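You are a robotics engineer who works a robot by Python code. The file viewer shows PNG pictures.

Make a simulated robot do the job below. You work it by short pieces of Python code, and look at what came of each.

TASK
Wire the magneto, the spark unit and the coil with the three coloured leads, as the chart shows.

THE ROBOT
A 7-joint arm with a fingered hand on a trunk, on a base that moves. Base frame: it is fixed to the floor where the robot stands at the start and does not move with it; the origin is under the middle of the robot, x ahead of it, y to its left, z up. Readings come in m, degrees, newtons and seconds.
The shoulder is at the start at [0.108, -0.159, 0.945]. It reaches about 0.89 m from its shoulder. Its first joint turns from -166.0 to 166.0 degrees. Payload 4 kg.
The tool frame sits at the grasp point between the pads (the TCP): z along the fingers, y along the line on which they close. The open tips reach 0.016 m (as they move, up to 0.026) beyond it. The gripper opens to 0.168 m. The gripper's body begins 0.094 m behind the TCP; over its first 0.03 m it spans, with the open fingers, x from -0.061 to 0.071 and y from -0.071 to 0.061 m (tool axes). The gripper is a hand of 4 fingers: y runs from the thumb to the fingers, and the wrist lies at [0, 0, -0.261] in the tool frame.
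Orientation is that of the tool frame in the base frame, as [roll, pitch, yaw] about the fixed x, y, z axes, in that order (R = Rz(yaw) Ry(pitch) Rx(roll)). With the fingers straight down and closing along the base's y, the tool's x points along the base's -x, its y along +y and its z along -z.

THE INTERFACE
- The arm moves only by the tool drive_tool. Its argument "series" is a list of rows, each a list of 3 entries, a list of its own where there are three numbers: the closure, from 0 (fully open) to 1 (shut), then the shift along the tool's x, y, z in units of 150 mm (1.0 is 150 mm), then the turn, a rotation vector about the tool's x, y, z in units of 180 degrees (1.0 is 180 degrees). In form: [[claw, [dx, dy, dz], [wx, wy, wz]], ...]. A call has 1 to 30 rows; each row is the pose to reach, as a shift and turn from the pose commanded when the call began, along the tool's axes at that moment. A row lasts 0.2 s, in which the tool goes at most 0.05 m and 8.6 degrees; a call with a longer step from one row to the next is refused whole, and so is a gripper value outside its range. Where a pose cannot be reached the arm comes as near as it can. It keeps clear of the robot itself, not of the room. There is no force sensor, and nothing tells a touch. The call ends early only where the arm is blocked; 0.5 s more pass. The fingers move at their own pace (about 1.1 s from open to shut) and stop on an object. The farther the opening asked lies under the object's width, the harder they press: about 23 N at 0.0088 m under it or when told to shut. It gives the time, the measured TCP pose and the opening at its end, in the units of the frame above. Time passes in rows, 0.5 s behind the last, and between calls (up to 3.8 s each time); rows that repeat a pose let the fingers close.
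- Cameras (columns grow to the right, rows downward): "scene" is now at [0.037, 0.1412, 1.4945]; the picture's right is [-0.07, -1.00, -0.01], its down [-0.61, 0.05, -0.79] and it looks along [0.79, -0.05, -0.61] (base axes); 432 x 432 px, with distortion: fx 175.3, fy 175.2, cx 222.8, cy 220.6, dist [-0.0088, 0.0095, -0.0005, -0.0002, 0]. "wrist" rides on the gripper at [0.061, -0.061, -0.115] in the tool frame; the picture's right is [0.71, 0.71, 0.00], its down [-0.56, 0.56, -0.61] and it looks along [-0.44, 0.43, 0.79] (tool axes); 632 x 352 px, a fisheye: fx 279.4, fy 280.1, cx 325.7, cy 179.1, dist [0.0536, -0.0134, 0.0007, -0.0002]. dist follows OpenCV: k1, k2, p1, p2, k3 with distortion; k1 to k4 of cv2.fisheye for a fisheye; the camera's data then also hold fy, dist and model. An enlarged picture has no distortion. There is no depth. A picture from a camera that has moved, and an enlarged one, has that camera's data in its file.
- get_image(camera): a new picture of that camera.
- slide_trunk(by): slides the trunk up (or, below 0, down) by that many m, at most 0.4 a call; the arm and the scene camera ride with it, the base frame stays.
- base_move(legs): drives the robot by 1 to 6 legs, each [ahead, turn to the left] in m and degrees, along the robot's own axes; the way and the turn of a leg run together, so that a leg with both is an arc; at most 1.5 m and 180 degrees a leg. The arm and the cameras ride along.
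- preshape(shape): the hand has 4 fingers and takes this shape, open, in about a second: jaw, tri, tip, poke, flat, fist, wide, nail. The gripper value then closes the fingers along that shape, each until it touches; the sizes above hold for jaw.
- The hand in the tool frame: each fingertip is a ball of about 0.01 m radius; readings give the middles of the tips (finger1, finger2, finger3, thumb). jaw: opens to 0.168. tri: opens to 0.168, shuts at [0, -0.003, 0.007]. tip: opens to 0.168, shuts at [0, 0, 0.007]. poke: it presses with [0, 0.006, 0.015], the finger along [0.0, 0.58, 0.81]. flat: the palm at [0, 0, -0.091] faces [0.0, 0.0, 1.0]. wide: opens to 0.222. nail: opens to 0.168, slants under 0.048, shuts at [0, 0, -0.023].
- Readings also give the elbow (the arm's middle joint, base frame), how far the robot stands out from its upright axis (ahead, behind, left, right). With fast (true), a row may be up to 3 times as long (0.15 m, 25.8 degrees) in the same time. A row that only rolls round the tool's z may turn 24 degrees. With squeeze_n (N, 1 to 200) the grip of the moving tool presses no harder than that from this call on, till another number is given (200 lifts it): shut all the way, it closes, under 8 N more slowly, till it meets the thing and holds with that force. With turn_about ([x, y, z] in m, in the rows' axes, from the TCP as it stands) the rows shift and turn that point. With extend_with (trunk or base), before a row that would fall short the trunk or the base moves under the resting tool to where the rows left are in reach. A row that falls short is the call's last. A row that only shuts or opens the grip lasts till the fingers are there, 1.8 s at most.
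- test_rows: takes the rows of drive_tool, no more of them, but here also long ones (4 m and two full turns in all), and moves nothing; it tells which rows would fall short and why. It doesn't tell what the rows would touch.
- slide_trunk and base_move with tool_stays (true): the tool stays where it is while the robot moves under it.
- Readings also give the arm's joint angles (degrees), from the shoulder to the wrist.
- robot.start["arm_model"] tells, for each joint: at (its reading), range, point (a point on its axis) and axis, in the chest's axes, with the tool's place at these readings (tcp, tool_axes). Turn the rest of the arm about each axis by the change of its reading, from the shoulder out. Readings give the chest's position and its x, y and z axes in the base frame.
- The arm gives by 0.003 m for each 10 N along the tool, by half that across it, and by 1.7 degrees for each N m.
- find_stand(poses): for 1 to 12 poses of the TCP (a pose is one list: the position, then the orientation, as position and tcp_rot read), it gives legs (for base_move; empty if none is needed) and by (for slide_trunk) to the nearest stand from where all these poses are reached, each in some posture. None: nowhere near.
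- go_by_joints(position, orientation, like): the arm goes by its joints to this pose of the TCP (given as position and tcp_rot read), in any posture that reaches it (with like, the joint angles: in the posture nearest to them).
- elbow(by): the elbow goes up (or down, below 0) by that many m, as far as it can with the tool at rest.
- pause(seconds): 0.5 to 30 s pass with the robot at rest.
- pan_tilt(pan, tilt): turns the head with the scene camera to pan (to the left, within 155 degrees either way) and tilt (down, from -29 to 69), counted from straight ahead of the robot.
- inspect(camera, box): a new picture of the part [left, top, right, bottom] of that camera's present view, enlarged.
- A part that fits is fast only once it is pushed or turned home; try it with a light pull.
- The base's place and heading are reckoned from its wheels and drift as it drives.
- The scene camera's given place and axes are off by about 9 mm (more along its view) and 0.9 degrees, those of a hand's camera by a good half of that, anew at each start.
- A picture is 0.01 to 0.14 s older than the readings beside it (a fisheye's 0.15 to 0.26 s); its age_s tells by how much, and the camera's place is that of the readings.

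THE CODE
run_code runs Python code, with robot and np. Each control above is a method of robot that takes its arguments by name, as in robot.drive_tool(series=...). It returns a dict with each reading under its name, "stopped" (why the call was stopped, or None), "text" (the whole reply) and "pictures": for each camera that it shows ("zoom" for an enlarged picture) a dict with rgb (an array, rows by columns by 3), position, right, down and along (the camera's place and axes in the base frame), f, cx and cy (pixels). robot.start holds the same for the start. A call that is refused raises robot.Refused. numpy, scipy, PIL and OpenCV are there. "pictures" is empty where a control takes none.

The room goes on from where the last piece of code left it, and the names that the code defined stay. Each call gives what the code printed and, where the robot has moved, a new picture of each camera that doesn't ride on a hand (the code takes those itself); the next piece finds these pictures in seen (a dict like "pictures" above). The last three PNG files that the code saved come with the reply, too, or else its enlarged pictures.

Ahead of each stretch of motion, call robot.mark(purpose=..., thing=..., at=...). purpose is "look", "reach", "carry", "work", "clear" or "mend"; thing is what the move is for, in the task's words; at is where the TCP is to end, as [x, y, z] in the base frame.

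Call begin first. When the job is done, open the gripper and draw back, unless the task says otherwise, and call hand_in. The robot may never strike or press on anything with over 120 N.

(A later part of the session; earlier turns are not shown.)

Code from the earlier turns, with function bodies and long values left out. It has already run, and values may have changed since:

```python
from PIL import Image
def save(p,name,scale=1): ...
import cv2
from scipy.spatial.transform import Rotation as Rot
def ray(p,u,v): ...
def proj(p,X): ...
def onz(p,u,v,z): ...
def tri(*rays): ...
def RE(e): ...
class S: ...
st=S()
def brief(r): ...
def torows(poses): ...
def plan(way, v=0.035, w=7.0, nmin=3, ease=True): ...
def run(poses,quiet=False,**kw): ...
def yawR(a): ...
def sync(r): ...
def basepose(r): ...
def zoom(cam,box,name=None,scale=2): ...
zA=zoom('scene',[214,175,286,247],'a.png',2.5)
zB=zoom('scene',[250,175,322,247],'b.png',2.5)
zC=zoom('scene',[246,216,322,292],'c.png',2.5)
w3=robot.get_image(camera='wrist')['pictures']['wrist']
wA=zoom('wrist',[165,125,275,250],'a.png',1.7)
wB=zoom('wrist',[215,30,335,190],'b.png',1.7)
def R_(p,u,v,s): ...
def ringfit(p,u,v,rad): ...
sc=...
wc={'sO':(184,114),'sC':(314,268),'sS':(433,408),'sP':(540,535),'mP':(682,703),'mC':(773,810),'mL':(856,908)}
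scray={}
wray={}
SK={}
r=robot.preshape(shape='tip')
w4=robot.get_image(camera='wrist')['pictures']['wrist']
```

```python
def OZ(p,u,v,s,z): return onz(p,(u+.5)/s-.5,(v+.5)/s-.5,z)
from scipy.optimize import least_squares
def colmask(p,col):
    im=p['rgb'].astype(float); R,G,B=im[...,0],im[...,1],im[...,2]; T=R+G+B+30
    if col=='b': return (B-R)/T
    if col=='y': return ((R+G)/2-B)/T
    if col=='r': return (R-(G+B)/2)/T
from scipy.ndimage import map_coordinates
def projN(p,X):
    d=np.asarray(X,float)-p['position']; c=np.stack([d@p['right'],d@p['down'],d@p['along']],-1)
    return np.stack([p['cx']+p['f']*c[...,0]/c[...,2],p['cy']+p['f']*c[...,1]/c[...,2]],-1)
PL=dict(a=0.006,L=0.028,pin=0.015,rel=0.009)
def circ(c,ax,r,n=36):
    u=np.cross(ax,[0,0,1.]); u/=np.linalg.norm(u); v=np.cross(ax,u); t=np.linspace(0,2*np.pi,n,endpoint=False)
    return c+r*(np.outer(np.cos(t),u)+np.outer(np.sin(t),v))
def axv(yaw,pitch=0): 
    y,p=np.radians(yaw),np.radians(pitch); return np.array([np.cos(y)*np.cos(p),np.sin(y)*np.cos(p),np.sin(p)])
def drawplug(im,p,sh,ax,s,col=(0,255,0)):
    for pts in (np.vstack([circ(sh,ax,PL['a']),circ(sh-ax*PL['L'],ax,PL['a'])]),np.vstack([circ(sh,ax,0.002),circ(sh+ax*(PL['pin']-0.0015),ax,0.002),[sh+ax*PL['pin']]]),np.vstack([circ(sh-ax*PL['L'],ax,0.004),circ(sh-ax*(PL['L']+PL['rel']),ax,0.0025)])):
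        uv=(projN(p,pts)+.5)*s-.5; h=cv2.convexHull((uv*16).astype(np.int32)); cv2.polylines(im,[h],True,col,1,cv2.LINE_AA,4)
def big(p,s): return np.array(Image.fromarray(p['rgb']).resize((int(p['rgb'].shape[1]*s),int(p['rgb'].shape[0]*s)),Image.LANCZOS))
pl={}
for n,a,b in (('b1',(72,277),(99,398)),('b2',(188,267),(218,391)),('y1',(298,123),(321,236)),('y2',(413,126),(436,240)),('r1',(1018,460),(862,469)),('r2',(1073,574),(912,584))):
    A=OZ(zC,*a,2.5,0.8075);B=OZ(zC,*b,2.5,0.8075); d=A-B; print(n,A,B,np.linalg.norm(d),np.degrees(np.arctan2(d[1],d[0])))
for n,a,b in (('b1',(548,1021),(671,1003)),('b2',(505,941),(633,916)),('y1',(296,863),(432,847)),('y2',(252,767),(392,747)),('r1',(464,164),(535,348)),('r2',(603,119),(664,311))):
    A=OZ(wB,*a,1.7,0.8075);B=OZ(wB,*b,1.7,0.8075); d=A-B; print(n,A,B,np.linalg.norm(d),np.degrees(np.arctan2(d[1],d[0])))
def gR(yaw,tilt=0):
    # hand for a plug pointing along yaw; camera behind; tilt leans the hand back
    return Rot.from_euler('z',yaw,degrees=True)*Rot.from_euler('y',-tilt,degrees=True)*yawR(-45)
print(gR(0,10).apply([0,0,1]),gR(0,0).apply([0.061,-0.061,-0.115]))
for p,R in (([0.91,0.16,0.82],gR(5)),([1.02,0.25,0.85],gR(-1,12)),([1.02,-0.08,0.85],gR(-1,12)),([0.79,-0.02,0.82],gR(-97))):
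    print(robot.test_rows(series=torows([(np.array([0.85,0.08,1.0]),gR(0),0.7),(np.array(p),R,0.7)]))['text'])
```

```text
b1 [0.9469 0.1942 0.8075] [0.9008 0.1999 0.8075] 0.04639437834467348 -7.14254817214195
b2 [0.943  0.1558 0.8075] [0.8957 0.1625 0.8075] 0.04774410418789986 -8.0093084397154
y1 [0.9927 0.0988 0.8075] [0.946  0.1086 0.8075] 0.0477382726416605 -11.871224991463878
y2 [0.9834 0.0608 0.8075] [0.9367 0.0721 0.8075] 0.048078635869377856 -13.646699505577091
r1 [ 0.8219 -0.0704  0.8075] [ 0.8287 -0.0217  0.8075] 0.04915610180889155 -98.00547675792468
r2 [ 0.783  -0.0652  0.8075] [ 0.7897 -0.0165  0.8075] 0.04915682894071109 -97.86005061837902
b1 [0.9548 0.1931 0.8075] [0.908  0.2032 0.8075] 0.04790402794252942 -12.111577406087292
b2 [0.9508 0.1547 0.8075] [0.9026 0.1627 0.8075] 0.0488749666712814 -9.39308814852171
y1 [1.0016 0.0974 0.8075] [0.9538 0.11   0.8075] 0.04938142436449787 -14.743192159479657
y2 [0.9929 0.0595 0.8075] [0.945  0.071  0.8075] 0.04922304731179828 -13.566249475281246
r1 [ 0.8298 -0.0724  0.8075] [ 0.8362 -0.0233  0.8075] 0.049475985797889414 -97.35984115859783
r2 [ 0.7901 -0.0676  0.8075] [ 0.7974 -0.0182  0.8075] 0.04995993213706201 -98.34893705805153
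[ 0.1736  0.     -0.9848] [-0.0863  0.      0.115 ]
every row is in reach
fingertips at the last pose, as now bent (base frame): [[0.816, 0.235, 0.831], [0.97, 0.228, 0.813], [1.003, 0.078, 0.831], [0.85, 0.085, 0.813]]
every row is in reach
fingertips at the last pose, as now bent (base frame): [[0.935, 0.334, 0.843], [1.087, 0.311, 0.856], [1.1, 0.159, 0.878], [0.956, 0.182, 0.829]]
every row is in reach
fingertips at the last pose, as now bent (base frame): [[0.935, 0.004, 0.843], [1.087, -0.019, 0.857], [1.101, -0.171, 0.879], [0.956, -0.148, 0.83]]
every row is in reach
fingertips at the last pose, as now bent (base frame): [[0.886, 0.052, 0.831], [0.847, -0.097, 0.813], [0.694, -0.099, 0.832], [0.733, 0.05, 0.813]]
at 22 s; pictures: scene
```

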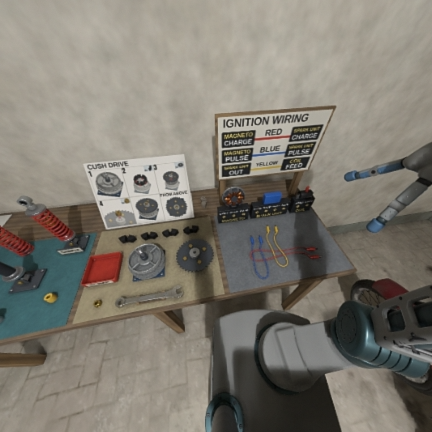

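```python
def go(way,check=True,quiet=False,pk={},**kw):
    ps=plan(way,**pk)
    if check:
        t=robot.test_rows(series=torows(ps if len(ps)<=30 else ps[::2]))['text']
        if not t.startswith('every row'): print('NOT RUN',t); return None
    return run(ps,quiet=quiet,**kw)
robot.mark(purpose='reach',thing='blue lead plug',at=[0.895,0.15,0.95])
r=robot.preshape(shape='jaw'); sync(r); st.c=0
r=go([([0.84,0.09,1.08],gR(25),0.45),([0.895,0.15,0.95],gR(-9),0.76)],pk=dict(v=0.04,w=7.5))
```

```text
t 27.1 pos [0.8957, 0.1468, 0.9499] rot [-179.6, 0.1, 126.0] w 0.0401 stopped None
  q [50.7, -71.3, -2.1, 114.8, 0.4, 67.5, -27.5] elbow [0.6193, 0.1044, 1.288] base [0.4607, 0.2604, -11.5] trunk [-0.509, 0.081]
  tips [[0.0291, -0.0001, 0.0067], [0.0003, 0.0288, 0.0065], [-0.0283, 0.0002, 0.0067], [-0.0003, -0.0298, 0.0061]]
  err mm [ 0.7 -3.2 -0.1] deg [-0.316   0.2648 -0.0003]
at 27 s; pictures: scene
```

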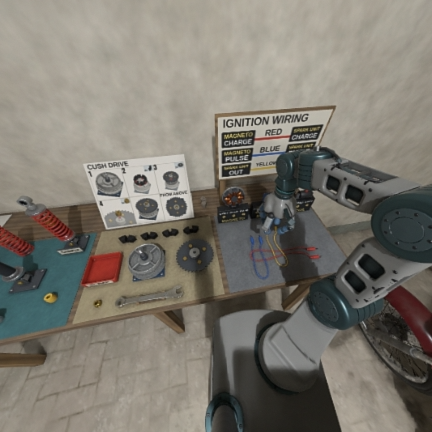

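```python
rr=robot.get_image(camera='wrist'); print(rr.keys()); print(rr['text']); w5=rr['pictures']['wrist']; save(w5,'a.png',2.5)
print({k:v for k,v in w5.items() if k!='rgb'})
zD=zoom('scene',[222,150,342,270],'b.png',2.5)
```

```text
dict_keys(['stopped', 'text', 'taken', 'pictures'])
taken
{'position': array([0.8087, 0.16  , 1.0658]), 'right': array([ 0.16  ,  0.9871, -0.0044]), 'down': array([ 0.7804, -0.1239,  0.6129]), 'along': array([ 0.6045, -0.1015, -0.7901]), 'f': 279.4, 'cx': 325.7, 'cy': 179.1, 'fy': 280.1, 'dist': array([ 0.0536, -0.0134,  0.0007, -0.0002]), 'model': 'fisheye', 'age_s': 0.199}
at 27 s; pictures: a.png, b.png
```

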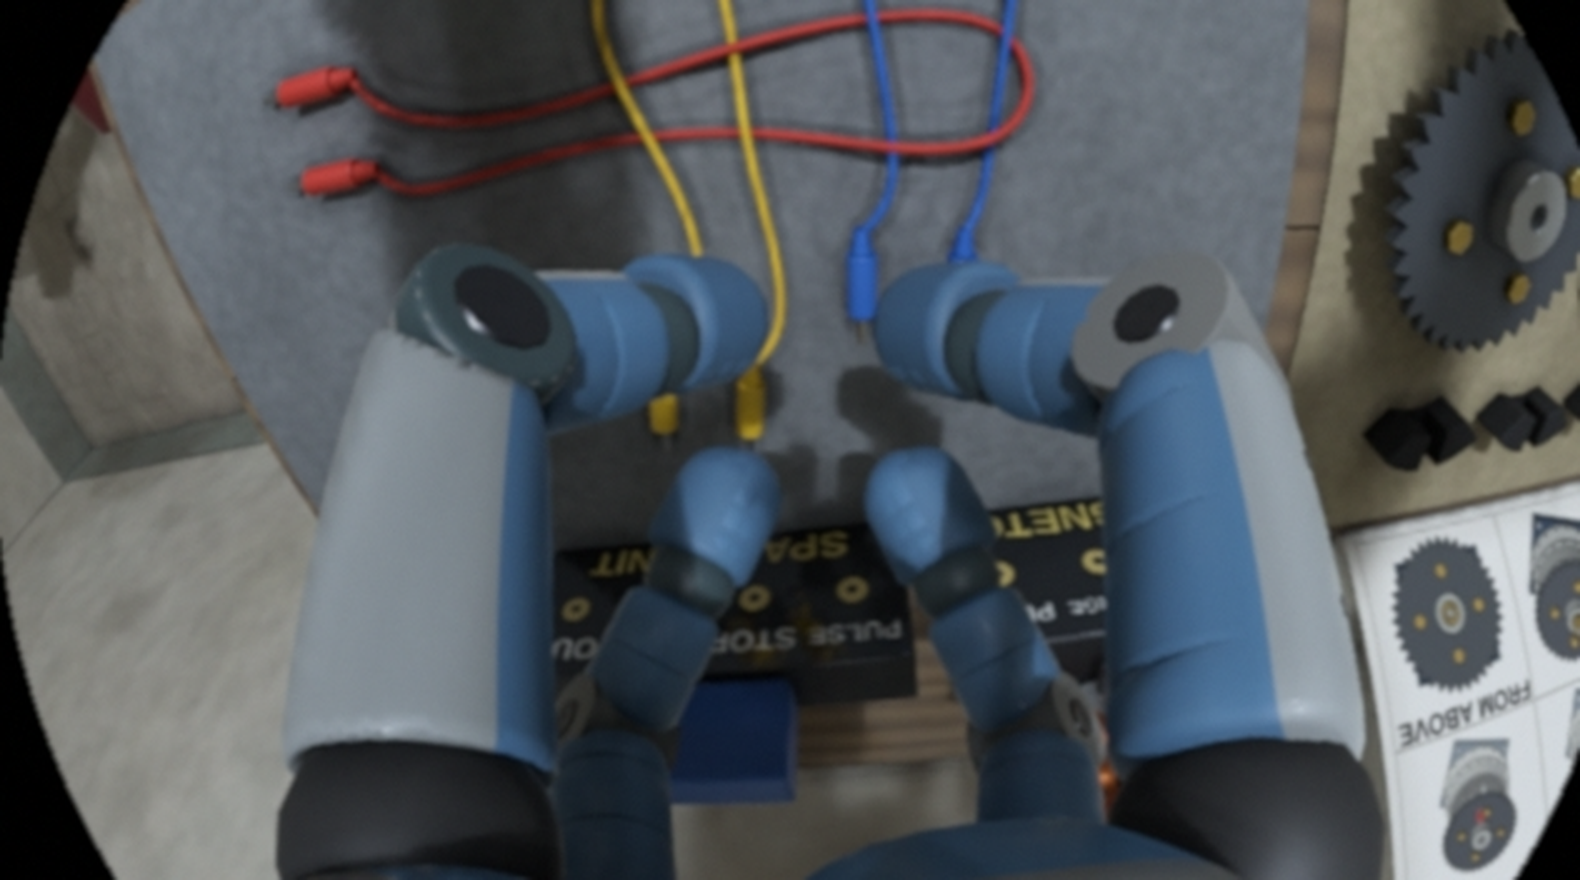

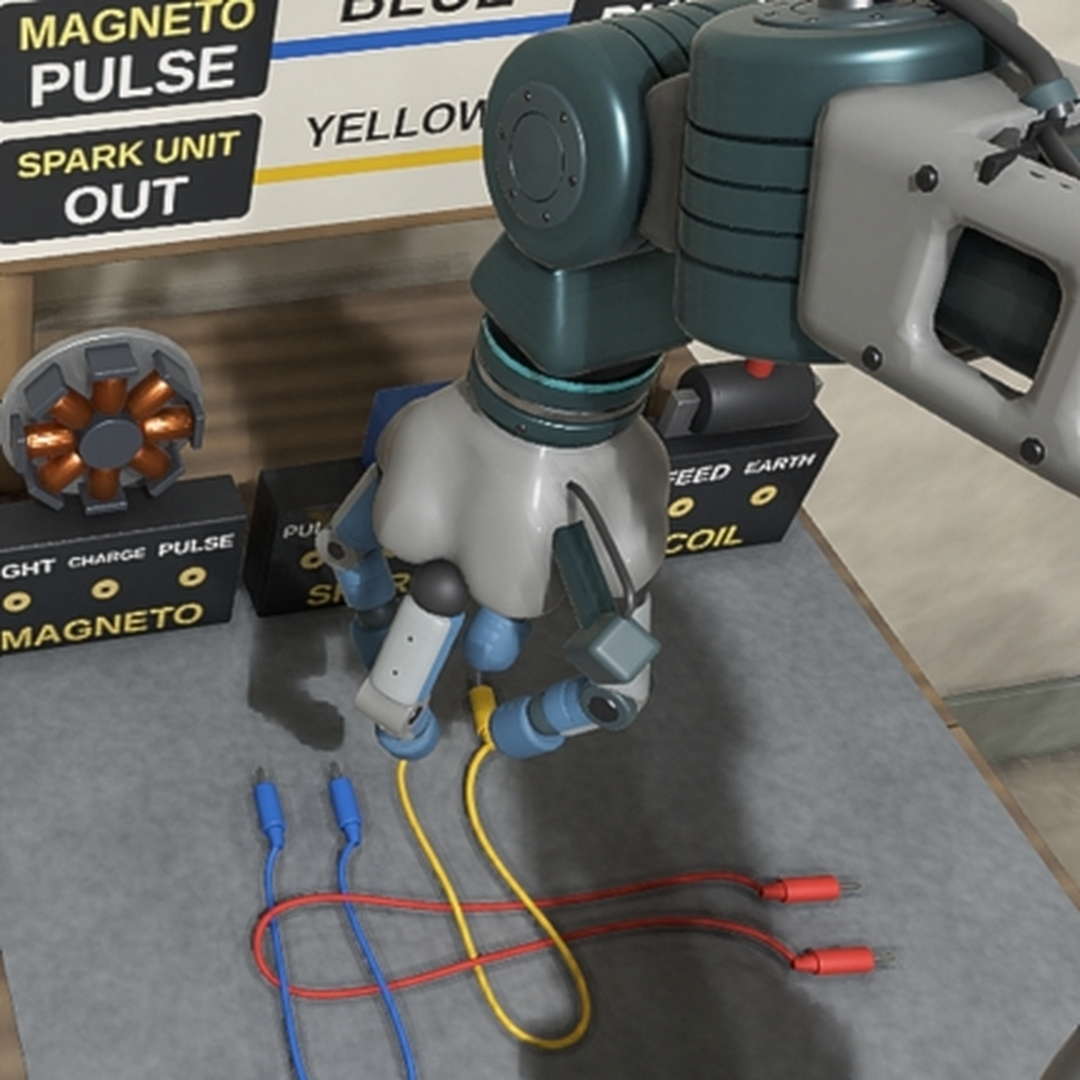

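```python
def toolpose(r): return np.array(r['position']),RE(r['tcp_rot'])
tp,tR=toolpose(st.last)
def totool(ry,tp,tR): return tR.inv().apply(ry[0]-tp),tR.inv().apply(ry[1])
print('cam in tool',tR.inv().apply(w5['position']-tp),tR.inv().apply(w5['right']),tR.inv().apply(w5['down']),tR.inv().apply(w5['along']))
def onplane(ry,ax,val): o,d=ry; return o+d*(val-o[ax])/d[ax]
for off in (0.008,0.010):
    print('f1 knuckle',onplane(totool(R_(w5,1147,313,2.5),tp,tR),1,-off),'thumb',onplane(totool(R_(w5,500,303,2.5),tp,tR),0,off))
    print('f2 knuckle',onplane(totool(R_(w5,1078,712,2.5),tp,tR),0,off),'f3',onplane(totool(R_(w5,568,715,2.5),tp,tR),1,-off))
print('thumb knuckle tri',tri(totool(R_(w5,500,303,2.5),tp,tR),totool(R_(zD,607,708,2.5),tp,tR)))
print('f1 dark joint',onplane(totool(R_(w5,965,345,2.5),tp,tR),1,-0.005))
print('f1 base',onplane(totool(R_(zD,437,585,2.5),tp,tR),1,0))
for t in st.last['fingertips']: print(t,proj(w5,tp+tR.apply(t))*2.5+.75, proj(zD,tp+tR.apply(t))*2.5)
# things on top, on the planes just behind the face
for n,p,u,v,x in (('blue top front',zA,775,328,1.0588),('blue top front R',zA,1018,297,1.058),('stator top',zA,312,250,1.060),('stator bottom',zA,297,480,1.060),('coil front',zB,850,290,1.052),('coil red',zB,870,178,1.067)):
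    print(n,onplane(R_(p,u,v,2.5),0,x-0.004))
print('stator bottom on boxtop',OZ(zA,297,481,2.5,0.888),'box edge',OZ(zA,300,519,2.5,0.887), 'blue',OZ(zA,750,437,2.5,0.887),OZ(zA,755,459,2.5,0.887))
```

```text
cam in tool [ 0.0616 -0.0634 -0.1156] [ 0.7045  0.7097 -0.0018] [-0.56    0.5542 -0.6158] [-0.4361  0.4349  0.7878]
f1 knuckle [ 0.0651 -0.008  -0.0413] thumb [ 0.008  -0.0662 -0.0395]
f2 knuckle [ 0.008   0.0722 -0.0394] f3 [-0.071  -0.008  -0.0399]
f1 knuckle [ 0.065 -0.01  -0.044] thumb [ 0.01   -0.0661 -0.0423]
f2 knuckle [ 0.01    0.0671 -0.0423] f3 [-0.0663 -0.01   -0.0426]
thumb knuckle tri (array([-0.0135, -0.0671, -0.0087]), [0.00022204879330280753, 0.00022204879330280932])
f1 dark joint [ 0.0388 -0.005  -0.0141]
f1 base [ 0.0321  0.     -0.0716]
[0.0291, -0.0001, 0.0067] [923.8832 338.5282] [402.8329 704.3764]
[0.0003, 0.0288, 0.0065] [908.8458 492.4142] [383.2608 630.4314]
[-0.0283, 0.0002, 0.0067] [736.5824 492.6086] [474.5304 626.9904]
[-0.0003, -0.0298, 0.0061] [714.8125 339.8122] [501.3637 699.7727]
blue top front [1.0548 0.1072 0.9345]
blue top front R [1.054  0.0291 0.9334]
stator top [1.056  0.2535 0.9895]
stator bottom [1.056  0.2533 0.8984]
coil front [ 1.048  -0.0978  0.9186]
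coil red [ 1.063  -0.0998  0.9509]
stator bottom on boxtop [1.0653 0.2505 0.888 ] box edge [1.0503 0.2532 0.887 ] blue [1.0561 0.1057 0.887 ] [1.0465 0.1076 0.887 ]
at 27 s; pictures: none, as the robot has not moved
```

```python
w5a=zoom('wrist',[305,75,385,145],'a.png',1.7)
w5b=zoom('wrist',[285,195,385,290],'b.png',1.7)
w5c=zoom('wrist',[95,10,175,95],'c.png',1.7)
print(w5a['f'],w5a['position'],w5b['f'],w5c['f'])
```

```text
2098.8 [0.8087 0.16   1.0658] 1670.1 1040.9
at 27 s; pictures: a.png, b.png, c.png
```

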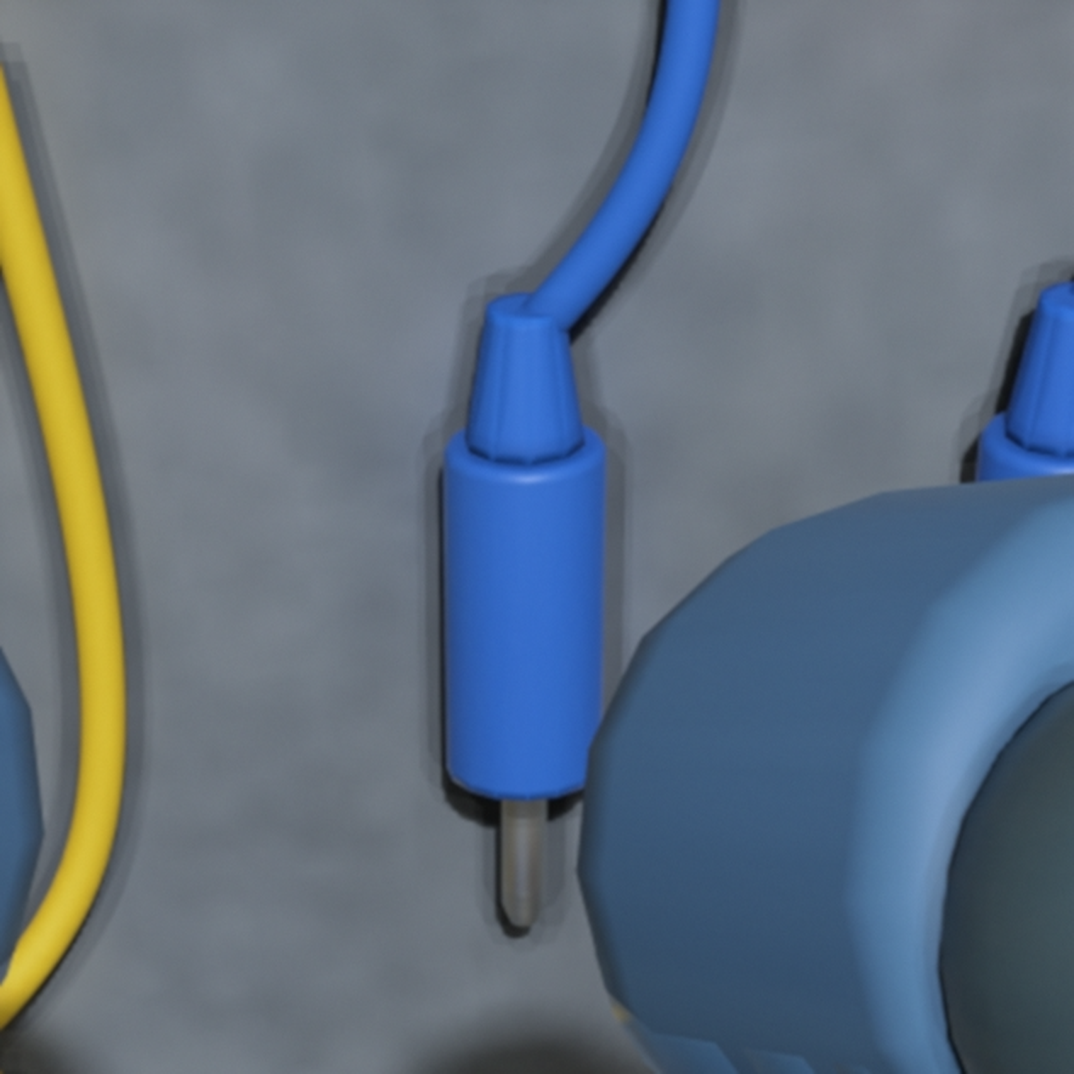

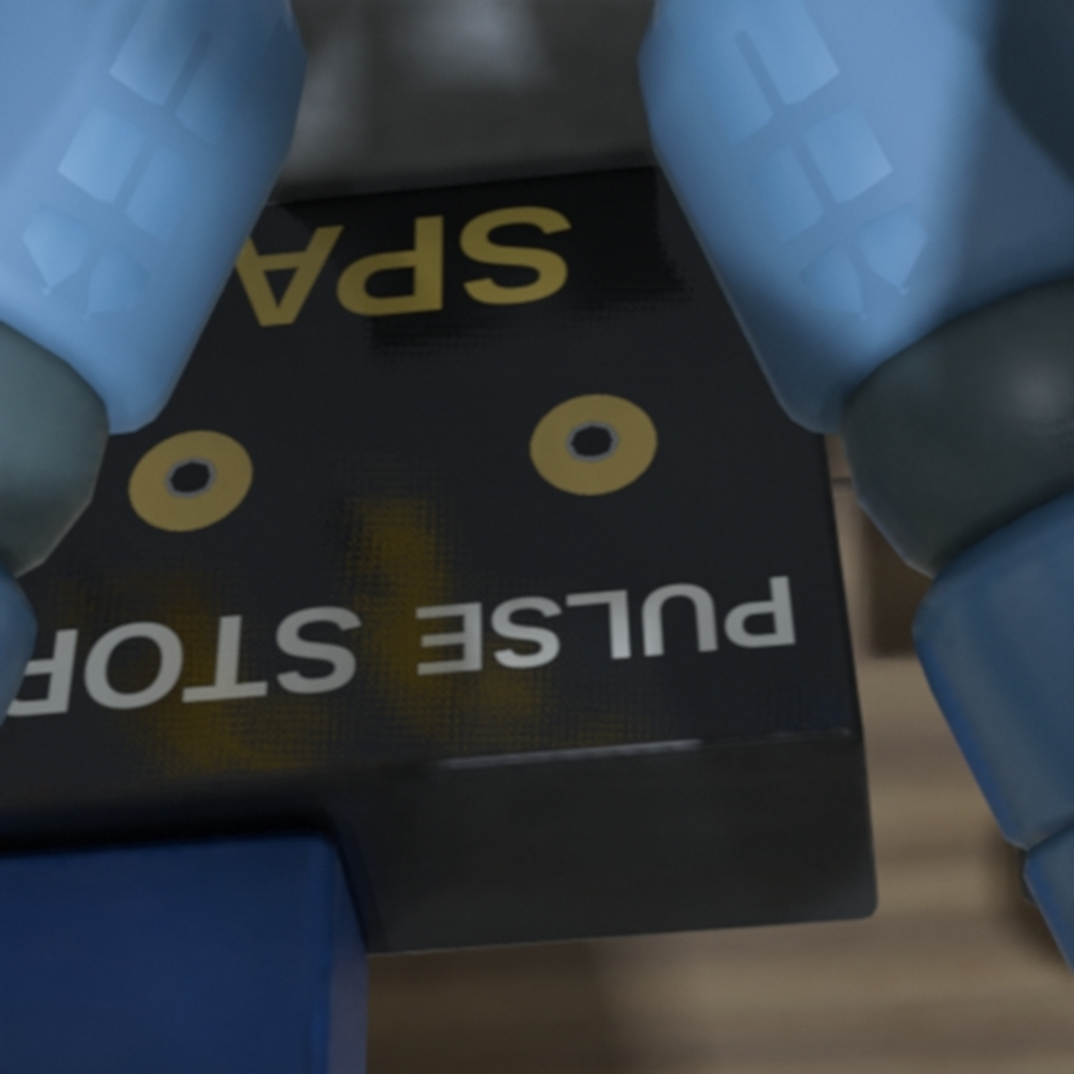

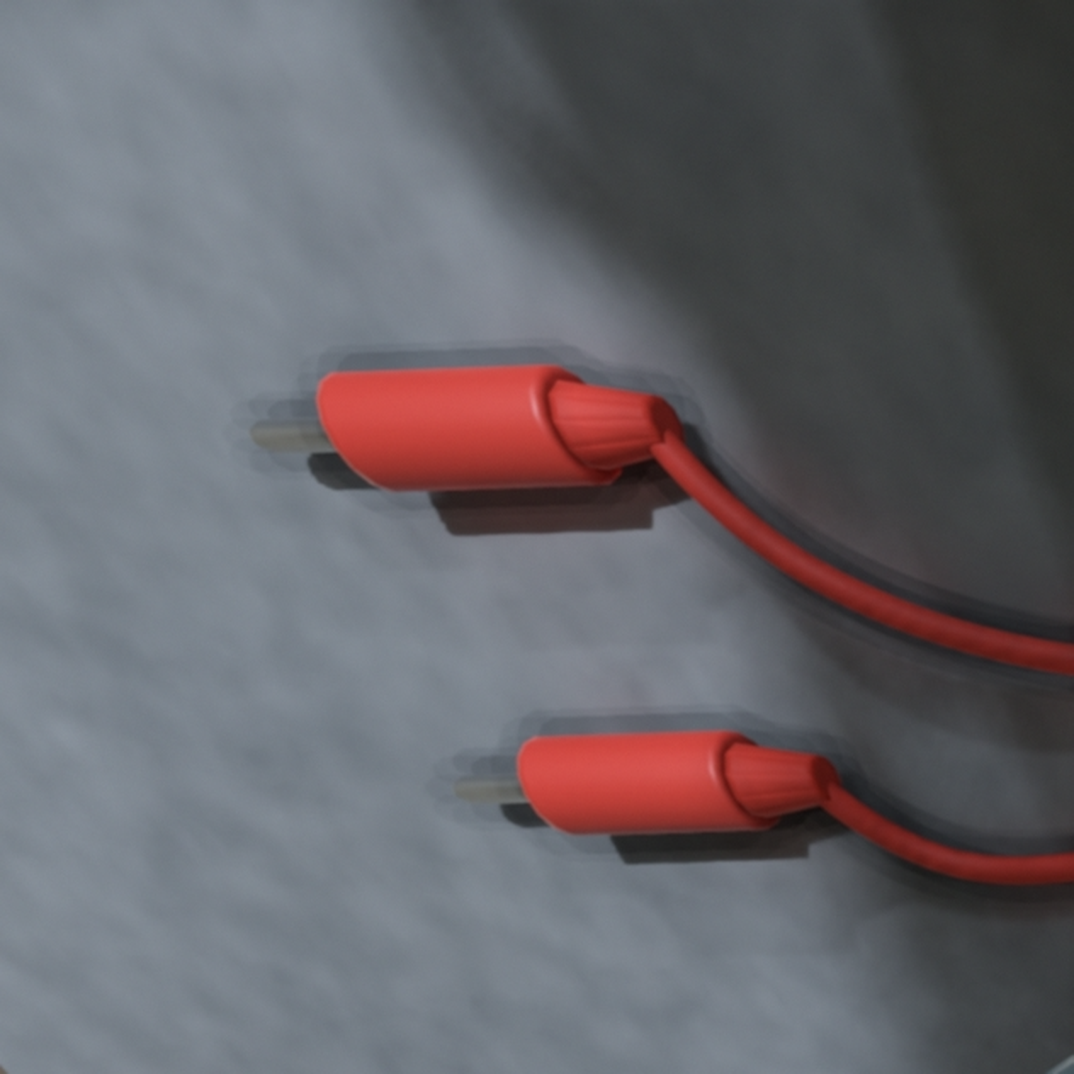

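```python
for n,(u,v) in dict(sP=(593,443),sS=(191,479)).items():
    c,e=ringfit(w5b,u/1.7,v/1.7,50); print(n,c*1.7,e[1],tri(ray(w5b,*c),wray[n]),tri(ray(w5b,*c),scray[n]))
print('b2 rel',tri(R_(w5a,526,305,1.7),R_(wB,633,916,1.7)))
print('b2 tip',tri(R_(w5a,521,926,1.7),R_(wB,505,941,1.7)))
print('r1 tip',tri(R_(w5c,455,791,1.7),R_(wB,464,164,1.7)),'r1 rel',tri(R_(w5c,826,777,1.7),R_(wB,535,348,1.7)))
print('r2 tip',tri(R_(w5c,251,436,1.7),R_(wB,603,119,1.7)),'r2 rel',tri(R_(w5c,663,419,1.7),R_(wB,664,311,1.7)))
z0=0.803
pts={n:OZ(w5a,u,v,1.7,z) for n,u,v,z in (('tip',521,926,z0),('sh top',524,798,z0+0.0055),('tail top',526,478,z0+0.0058),('tail L',445,452,z0),('tail R',605,452,z0),('rel end',526,305,z0))}
for n,v in pts.items(): print(n,v)
```

```text
sP [592.9464 443.995 ] (57.56519317626953, 73.59952545166016) (array([1.0561, 0.1363, 0.8513]), [0.0016898639644455369, 0.001689863964445544]) (array([1.0394, 0.1406, 0.8624]), [0.004656394352887467, 0.004656394352887556])
sS [189.6621 480.3686] (55.321876525878906, 73.33092498779297) (array([1.0553, 0.09  , 0.8514]), [0.0015379432750913609, 0.0015379432750913117]) (array([1.0303, 0.0999, 0.8708]), [0.004069116804760039, 0.004069116804760193])
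b2 rel (array([0.9028, 0.1621, 0.8086]), [0.0006497396040817141, 0.0006497396040819462])
b2 tip (array([0.9531, 0.1554, 0.8073]), [0.001921780027648701, 0.0019217800276491428])
r1 tip (array([ 0.8287, -0.0729,  0.8125]), [0.0002687898130669316, 0.00026878981306709067]) r1 rel (array([ 0.8353, -0.024 ,  0.8109]), [0.0001386519112850341, 0.0001386519112850365])
r2 tip (array([ 0.7895, -0.0682,  0.8121]), [0.0002992076826839138, 0.0002992076826841955]) r2 rel (array([ 0.7963, -0.0189,  0.8113]), [0.00023203496701663514, 0.00023203496701669363])
tip [0.9578 0.1554 0.803 ]
sh top [0.9432 0.1571 0.8085]
tail top [0.9165 0.1604 0.8088]
tail L [0.9159 0.1546 0.803 ]
tail R [0.9179 0.1667 0.803 ]
rel end [0.9056 0.162  0.803 ]
at 27 s; pictures: none, as the robot has not moved
```

```python
def hR(yaw,tilt):
    # hand for a plug pointing along yaw, leaning back by tilt; camera on the right; lower pair = finger1 and finger2
    return Rot.from_euler('z',yaw,degrees=True)*Rot.from_euler('y',-tilt,degrees=True)*yawR(45)
R=hR(0,54)
for n,t in (('f1',[0.0226,0,0.007]),('f2',[0,0.0226,0.007]),('f3',[-0.0226,0,0.007]),('th',[0,-0.0226,0.007]),('cam',[0.061,-0.061,-0.115]),('wrist',[0,0,-0.261])): print(n,R.apply(t))
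PIN=np.array([0.016*0.7071,0.016*0.7071,0.007])
def tcp_for(pinch,R): return np.array(pinch)-R.apply(PIN)
tests={'b2':([0.918,0.16,0.813],-8,54),'b1':([0.922,0.199,0.813],-12,54),'y1':([0.968,0.106,0.813],-14,54),'y2':([0.959,0.068,0.813],-14,54),'r1':([0.833,-0.038,0.813],-98,54),'r2':([0.794,-0.033,0.813],-98,54),
 'mC':([1.03,0.252,0.853],-1,54),'mC2':([1.033,0.252,0.853],-1,72),'sP':([1.03,0.136,0.853],-1,54),'sP2':([1.033,0.136,0.853],-1,72),'cF':([1.03,-0.078,0.853],-1,54),'cF2':([1.033,-0.078,0.853],-1,72)}
for n,(p,y,t) in tests.items():
    R=hR(y,t); print(n,robot.test_rows(series=torows([(tcp_for(p,R)+[0,0,0.06],R,0.76),(tcp_for(p,R),R,0.76)]))['text'].split('\n')[0])
def e_of(R): return [float(x) for x in R.as_euler('xyz',degrees=True)]
print(robot.find_stand(poses=[[float(x) for x in tcp_for(p,hR(y,t))]+e_of(hR(y,t)) for p,y,t in tests.values()])['text'])
```

```text
f1 [-0.0037 -0.016  -0.017 ]
f2 [-0.0037  0.016  -0.017 ]
f3 [0.0151 0.016  0.0088]
th [ 0.0151 -0.016   0.0088]
cam [-0.093  -0.0863  0.0676]
wrist [-0.2112  0.      0.1534]
b2 every row is in reach
b1 every row is in reach
y1 every row is in reach
y2 every row is in reach
r1 every row is in reach
r2 every row is in reach
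mC every row is in reach
mC2 every row is in reach
sP every row is in reach
sP2 every row is in reach
cF every row is in reach
cF2 every row is in reach
legs: []
by: -0.1
at 27 s; pictures: scene
```

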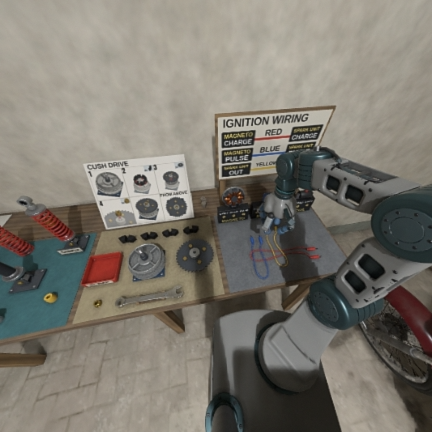

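```python
PIC={'w3':w3,'w5':w5}
R=hR(-8,54); tgt=tcp_for([0.918,0.16,0.865],R)
robot.mark(purpose='reach',thing='blue lead plug',at=[float(x) for x in tgt])
r=go([(tgt,R,0.78)],pk=dict(w=7.5))
```

```text
t 30.7 pos [0.9221, 0.157, 0.8828] rot [-135.7, 34.8, -128.4] w 0.0383 stopped None
  q [78.7, -130.7, 11.1, 147.8, 39.2, -17.0, -88.4] elbow [0.5808, 0.1393, 1.2763] base [0.4607, 0.2604, -11.5] trunk [-0.509, 0.081]
  tips [[0.0282, -0.0001, 0.0067], [-0.0004, 0.0274, 0.0068], [-0.0283, 0.0002, 0.0067], [-0.0001, -0.0296, 0.0065]]
  err mm [ 0.3951 -2.4793  0.7414] deg [-0.1128  0.0092  0.0026]
at 31 s; pictures: scene
```

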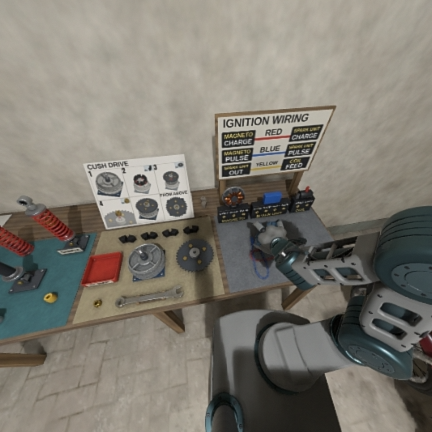

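```python
def wpic(name=None,s=2.5):
    p=robot.get_image(camera='wrist')['pictures']['wrist']
    if name: save(p,name,s)
    return p
w6=wpic('a.png'); print({k:v for k,v in w6.items() if k!='rgb'})
tp,tR=toolpose(st.last); print('cam in tool',tR.inv().apply(w6['position']-tp),tR.inv().apply(w6['right']),tR.inv().apply(w6['down']),tR.inv().apply(w6['along']))
zD=zoom('scene',[212,170,332,290],'b.png',2.5)
```

```text
{'position': array([0.8169, 0.0842, 0.951 ]), 'right': array([-0.5818,  0.0801, -0.8094]), 'down': array([-0.3823,  0.8515,  0.359 ]), 'along': array([ 0.7179,  0.5182, -0.4647]), 'f': 279.4, 'cx': 325.7, 'cy': 179.1, 'fy': 280.1, 'dist': array([ 0.0536, -0.0134,  0.0007, -0.0002]), 'model': 'fisheye', 'age_s': 0.173}
cam in tool [ 0.0616 -0.0613 -0.1161] [0.7071 0.7071 0.0005] [-0.5579  0.5584 -0.6141] [-0.4344  0.4338  0.7892]
at 31 s; pictures: a.png, b.png
```

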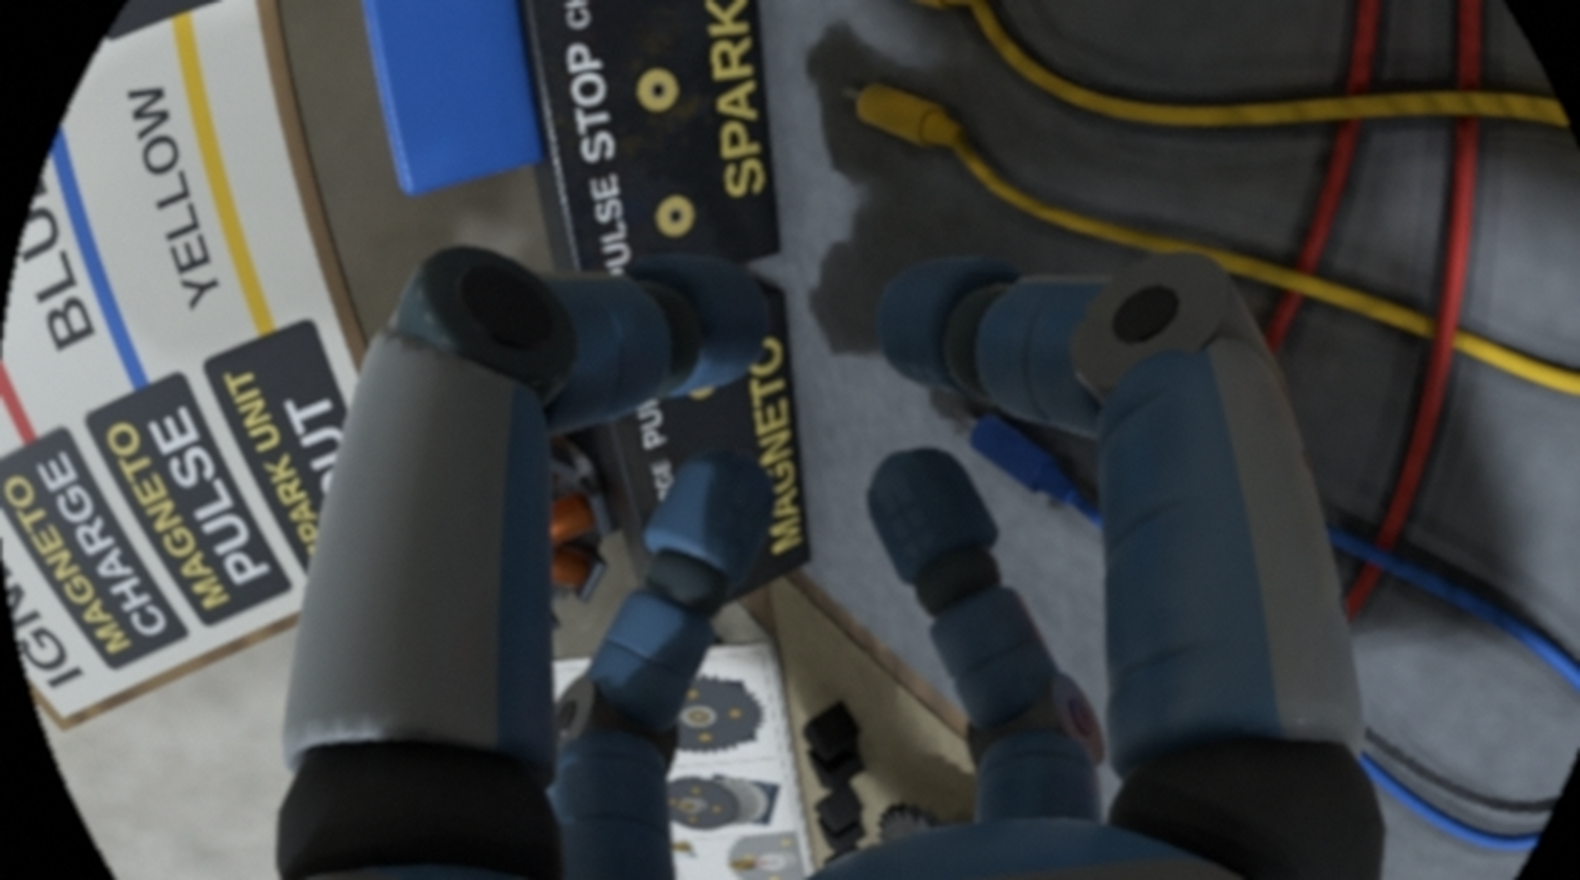

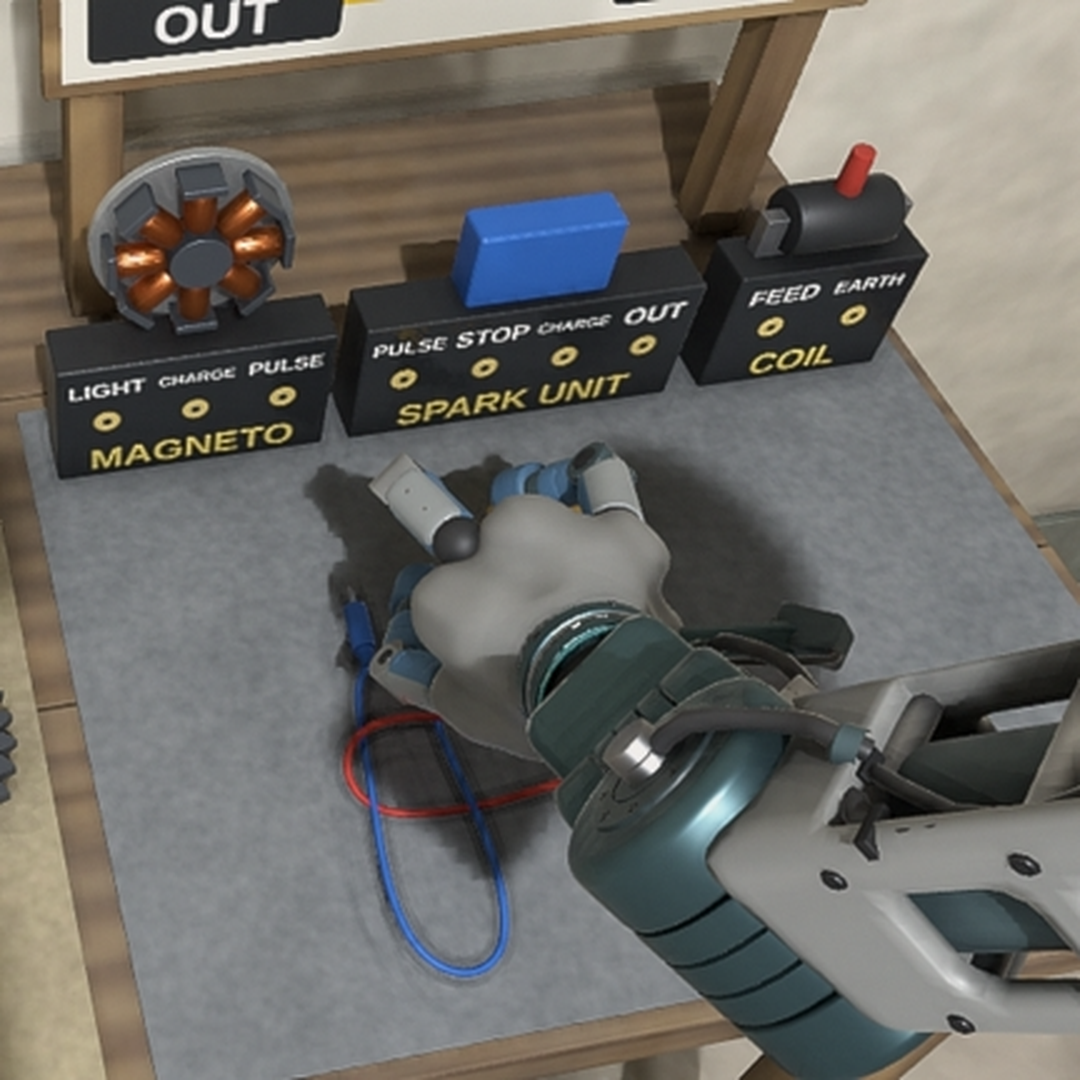

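```python
w6a=zoom('wrist',[200,10,320,130],'a.png',1.7)
w6b=zoom('wrist',[320,10,400,80],'b.png',1.7)
w6c=zoom('wrist',[365,145,445,215],'c.png',1.7)
```

```text
at 31 s; pictures: a.png, b.png, c.png
```

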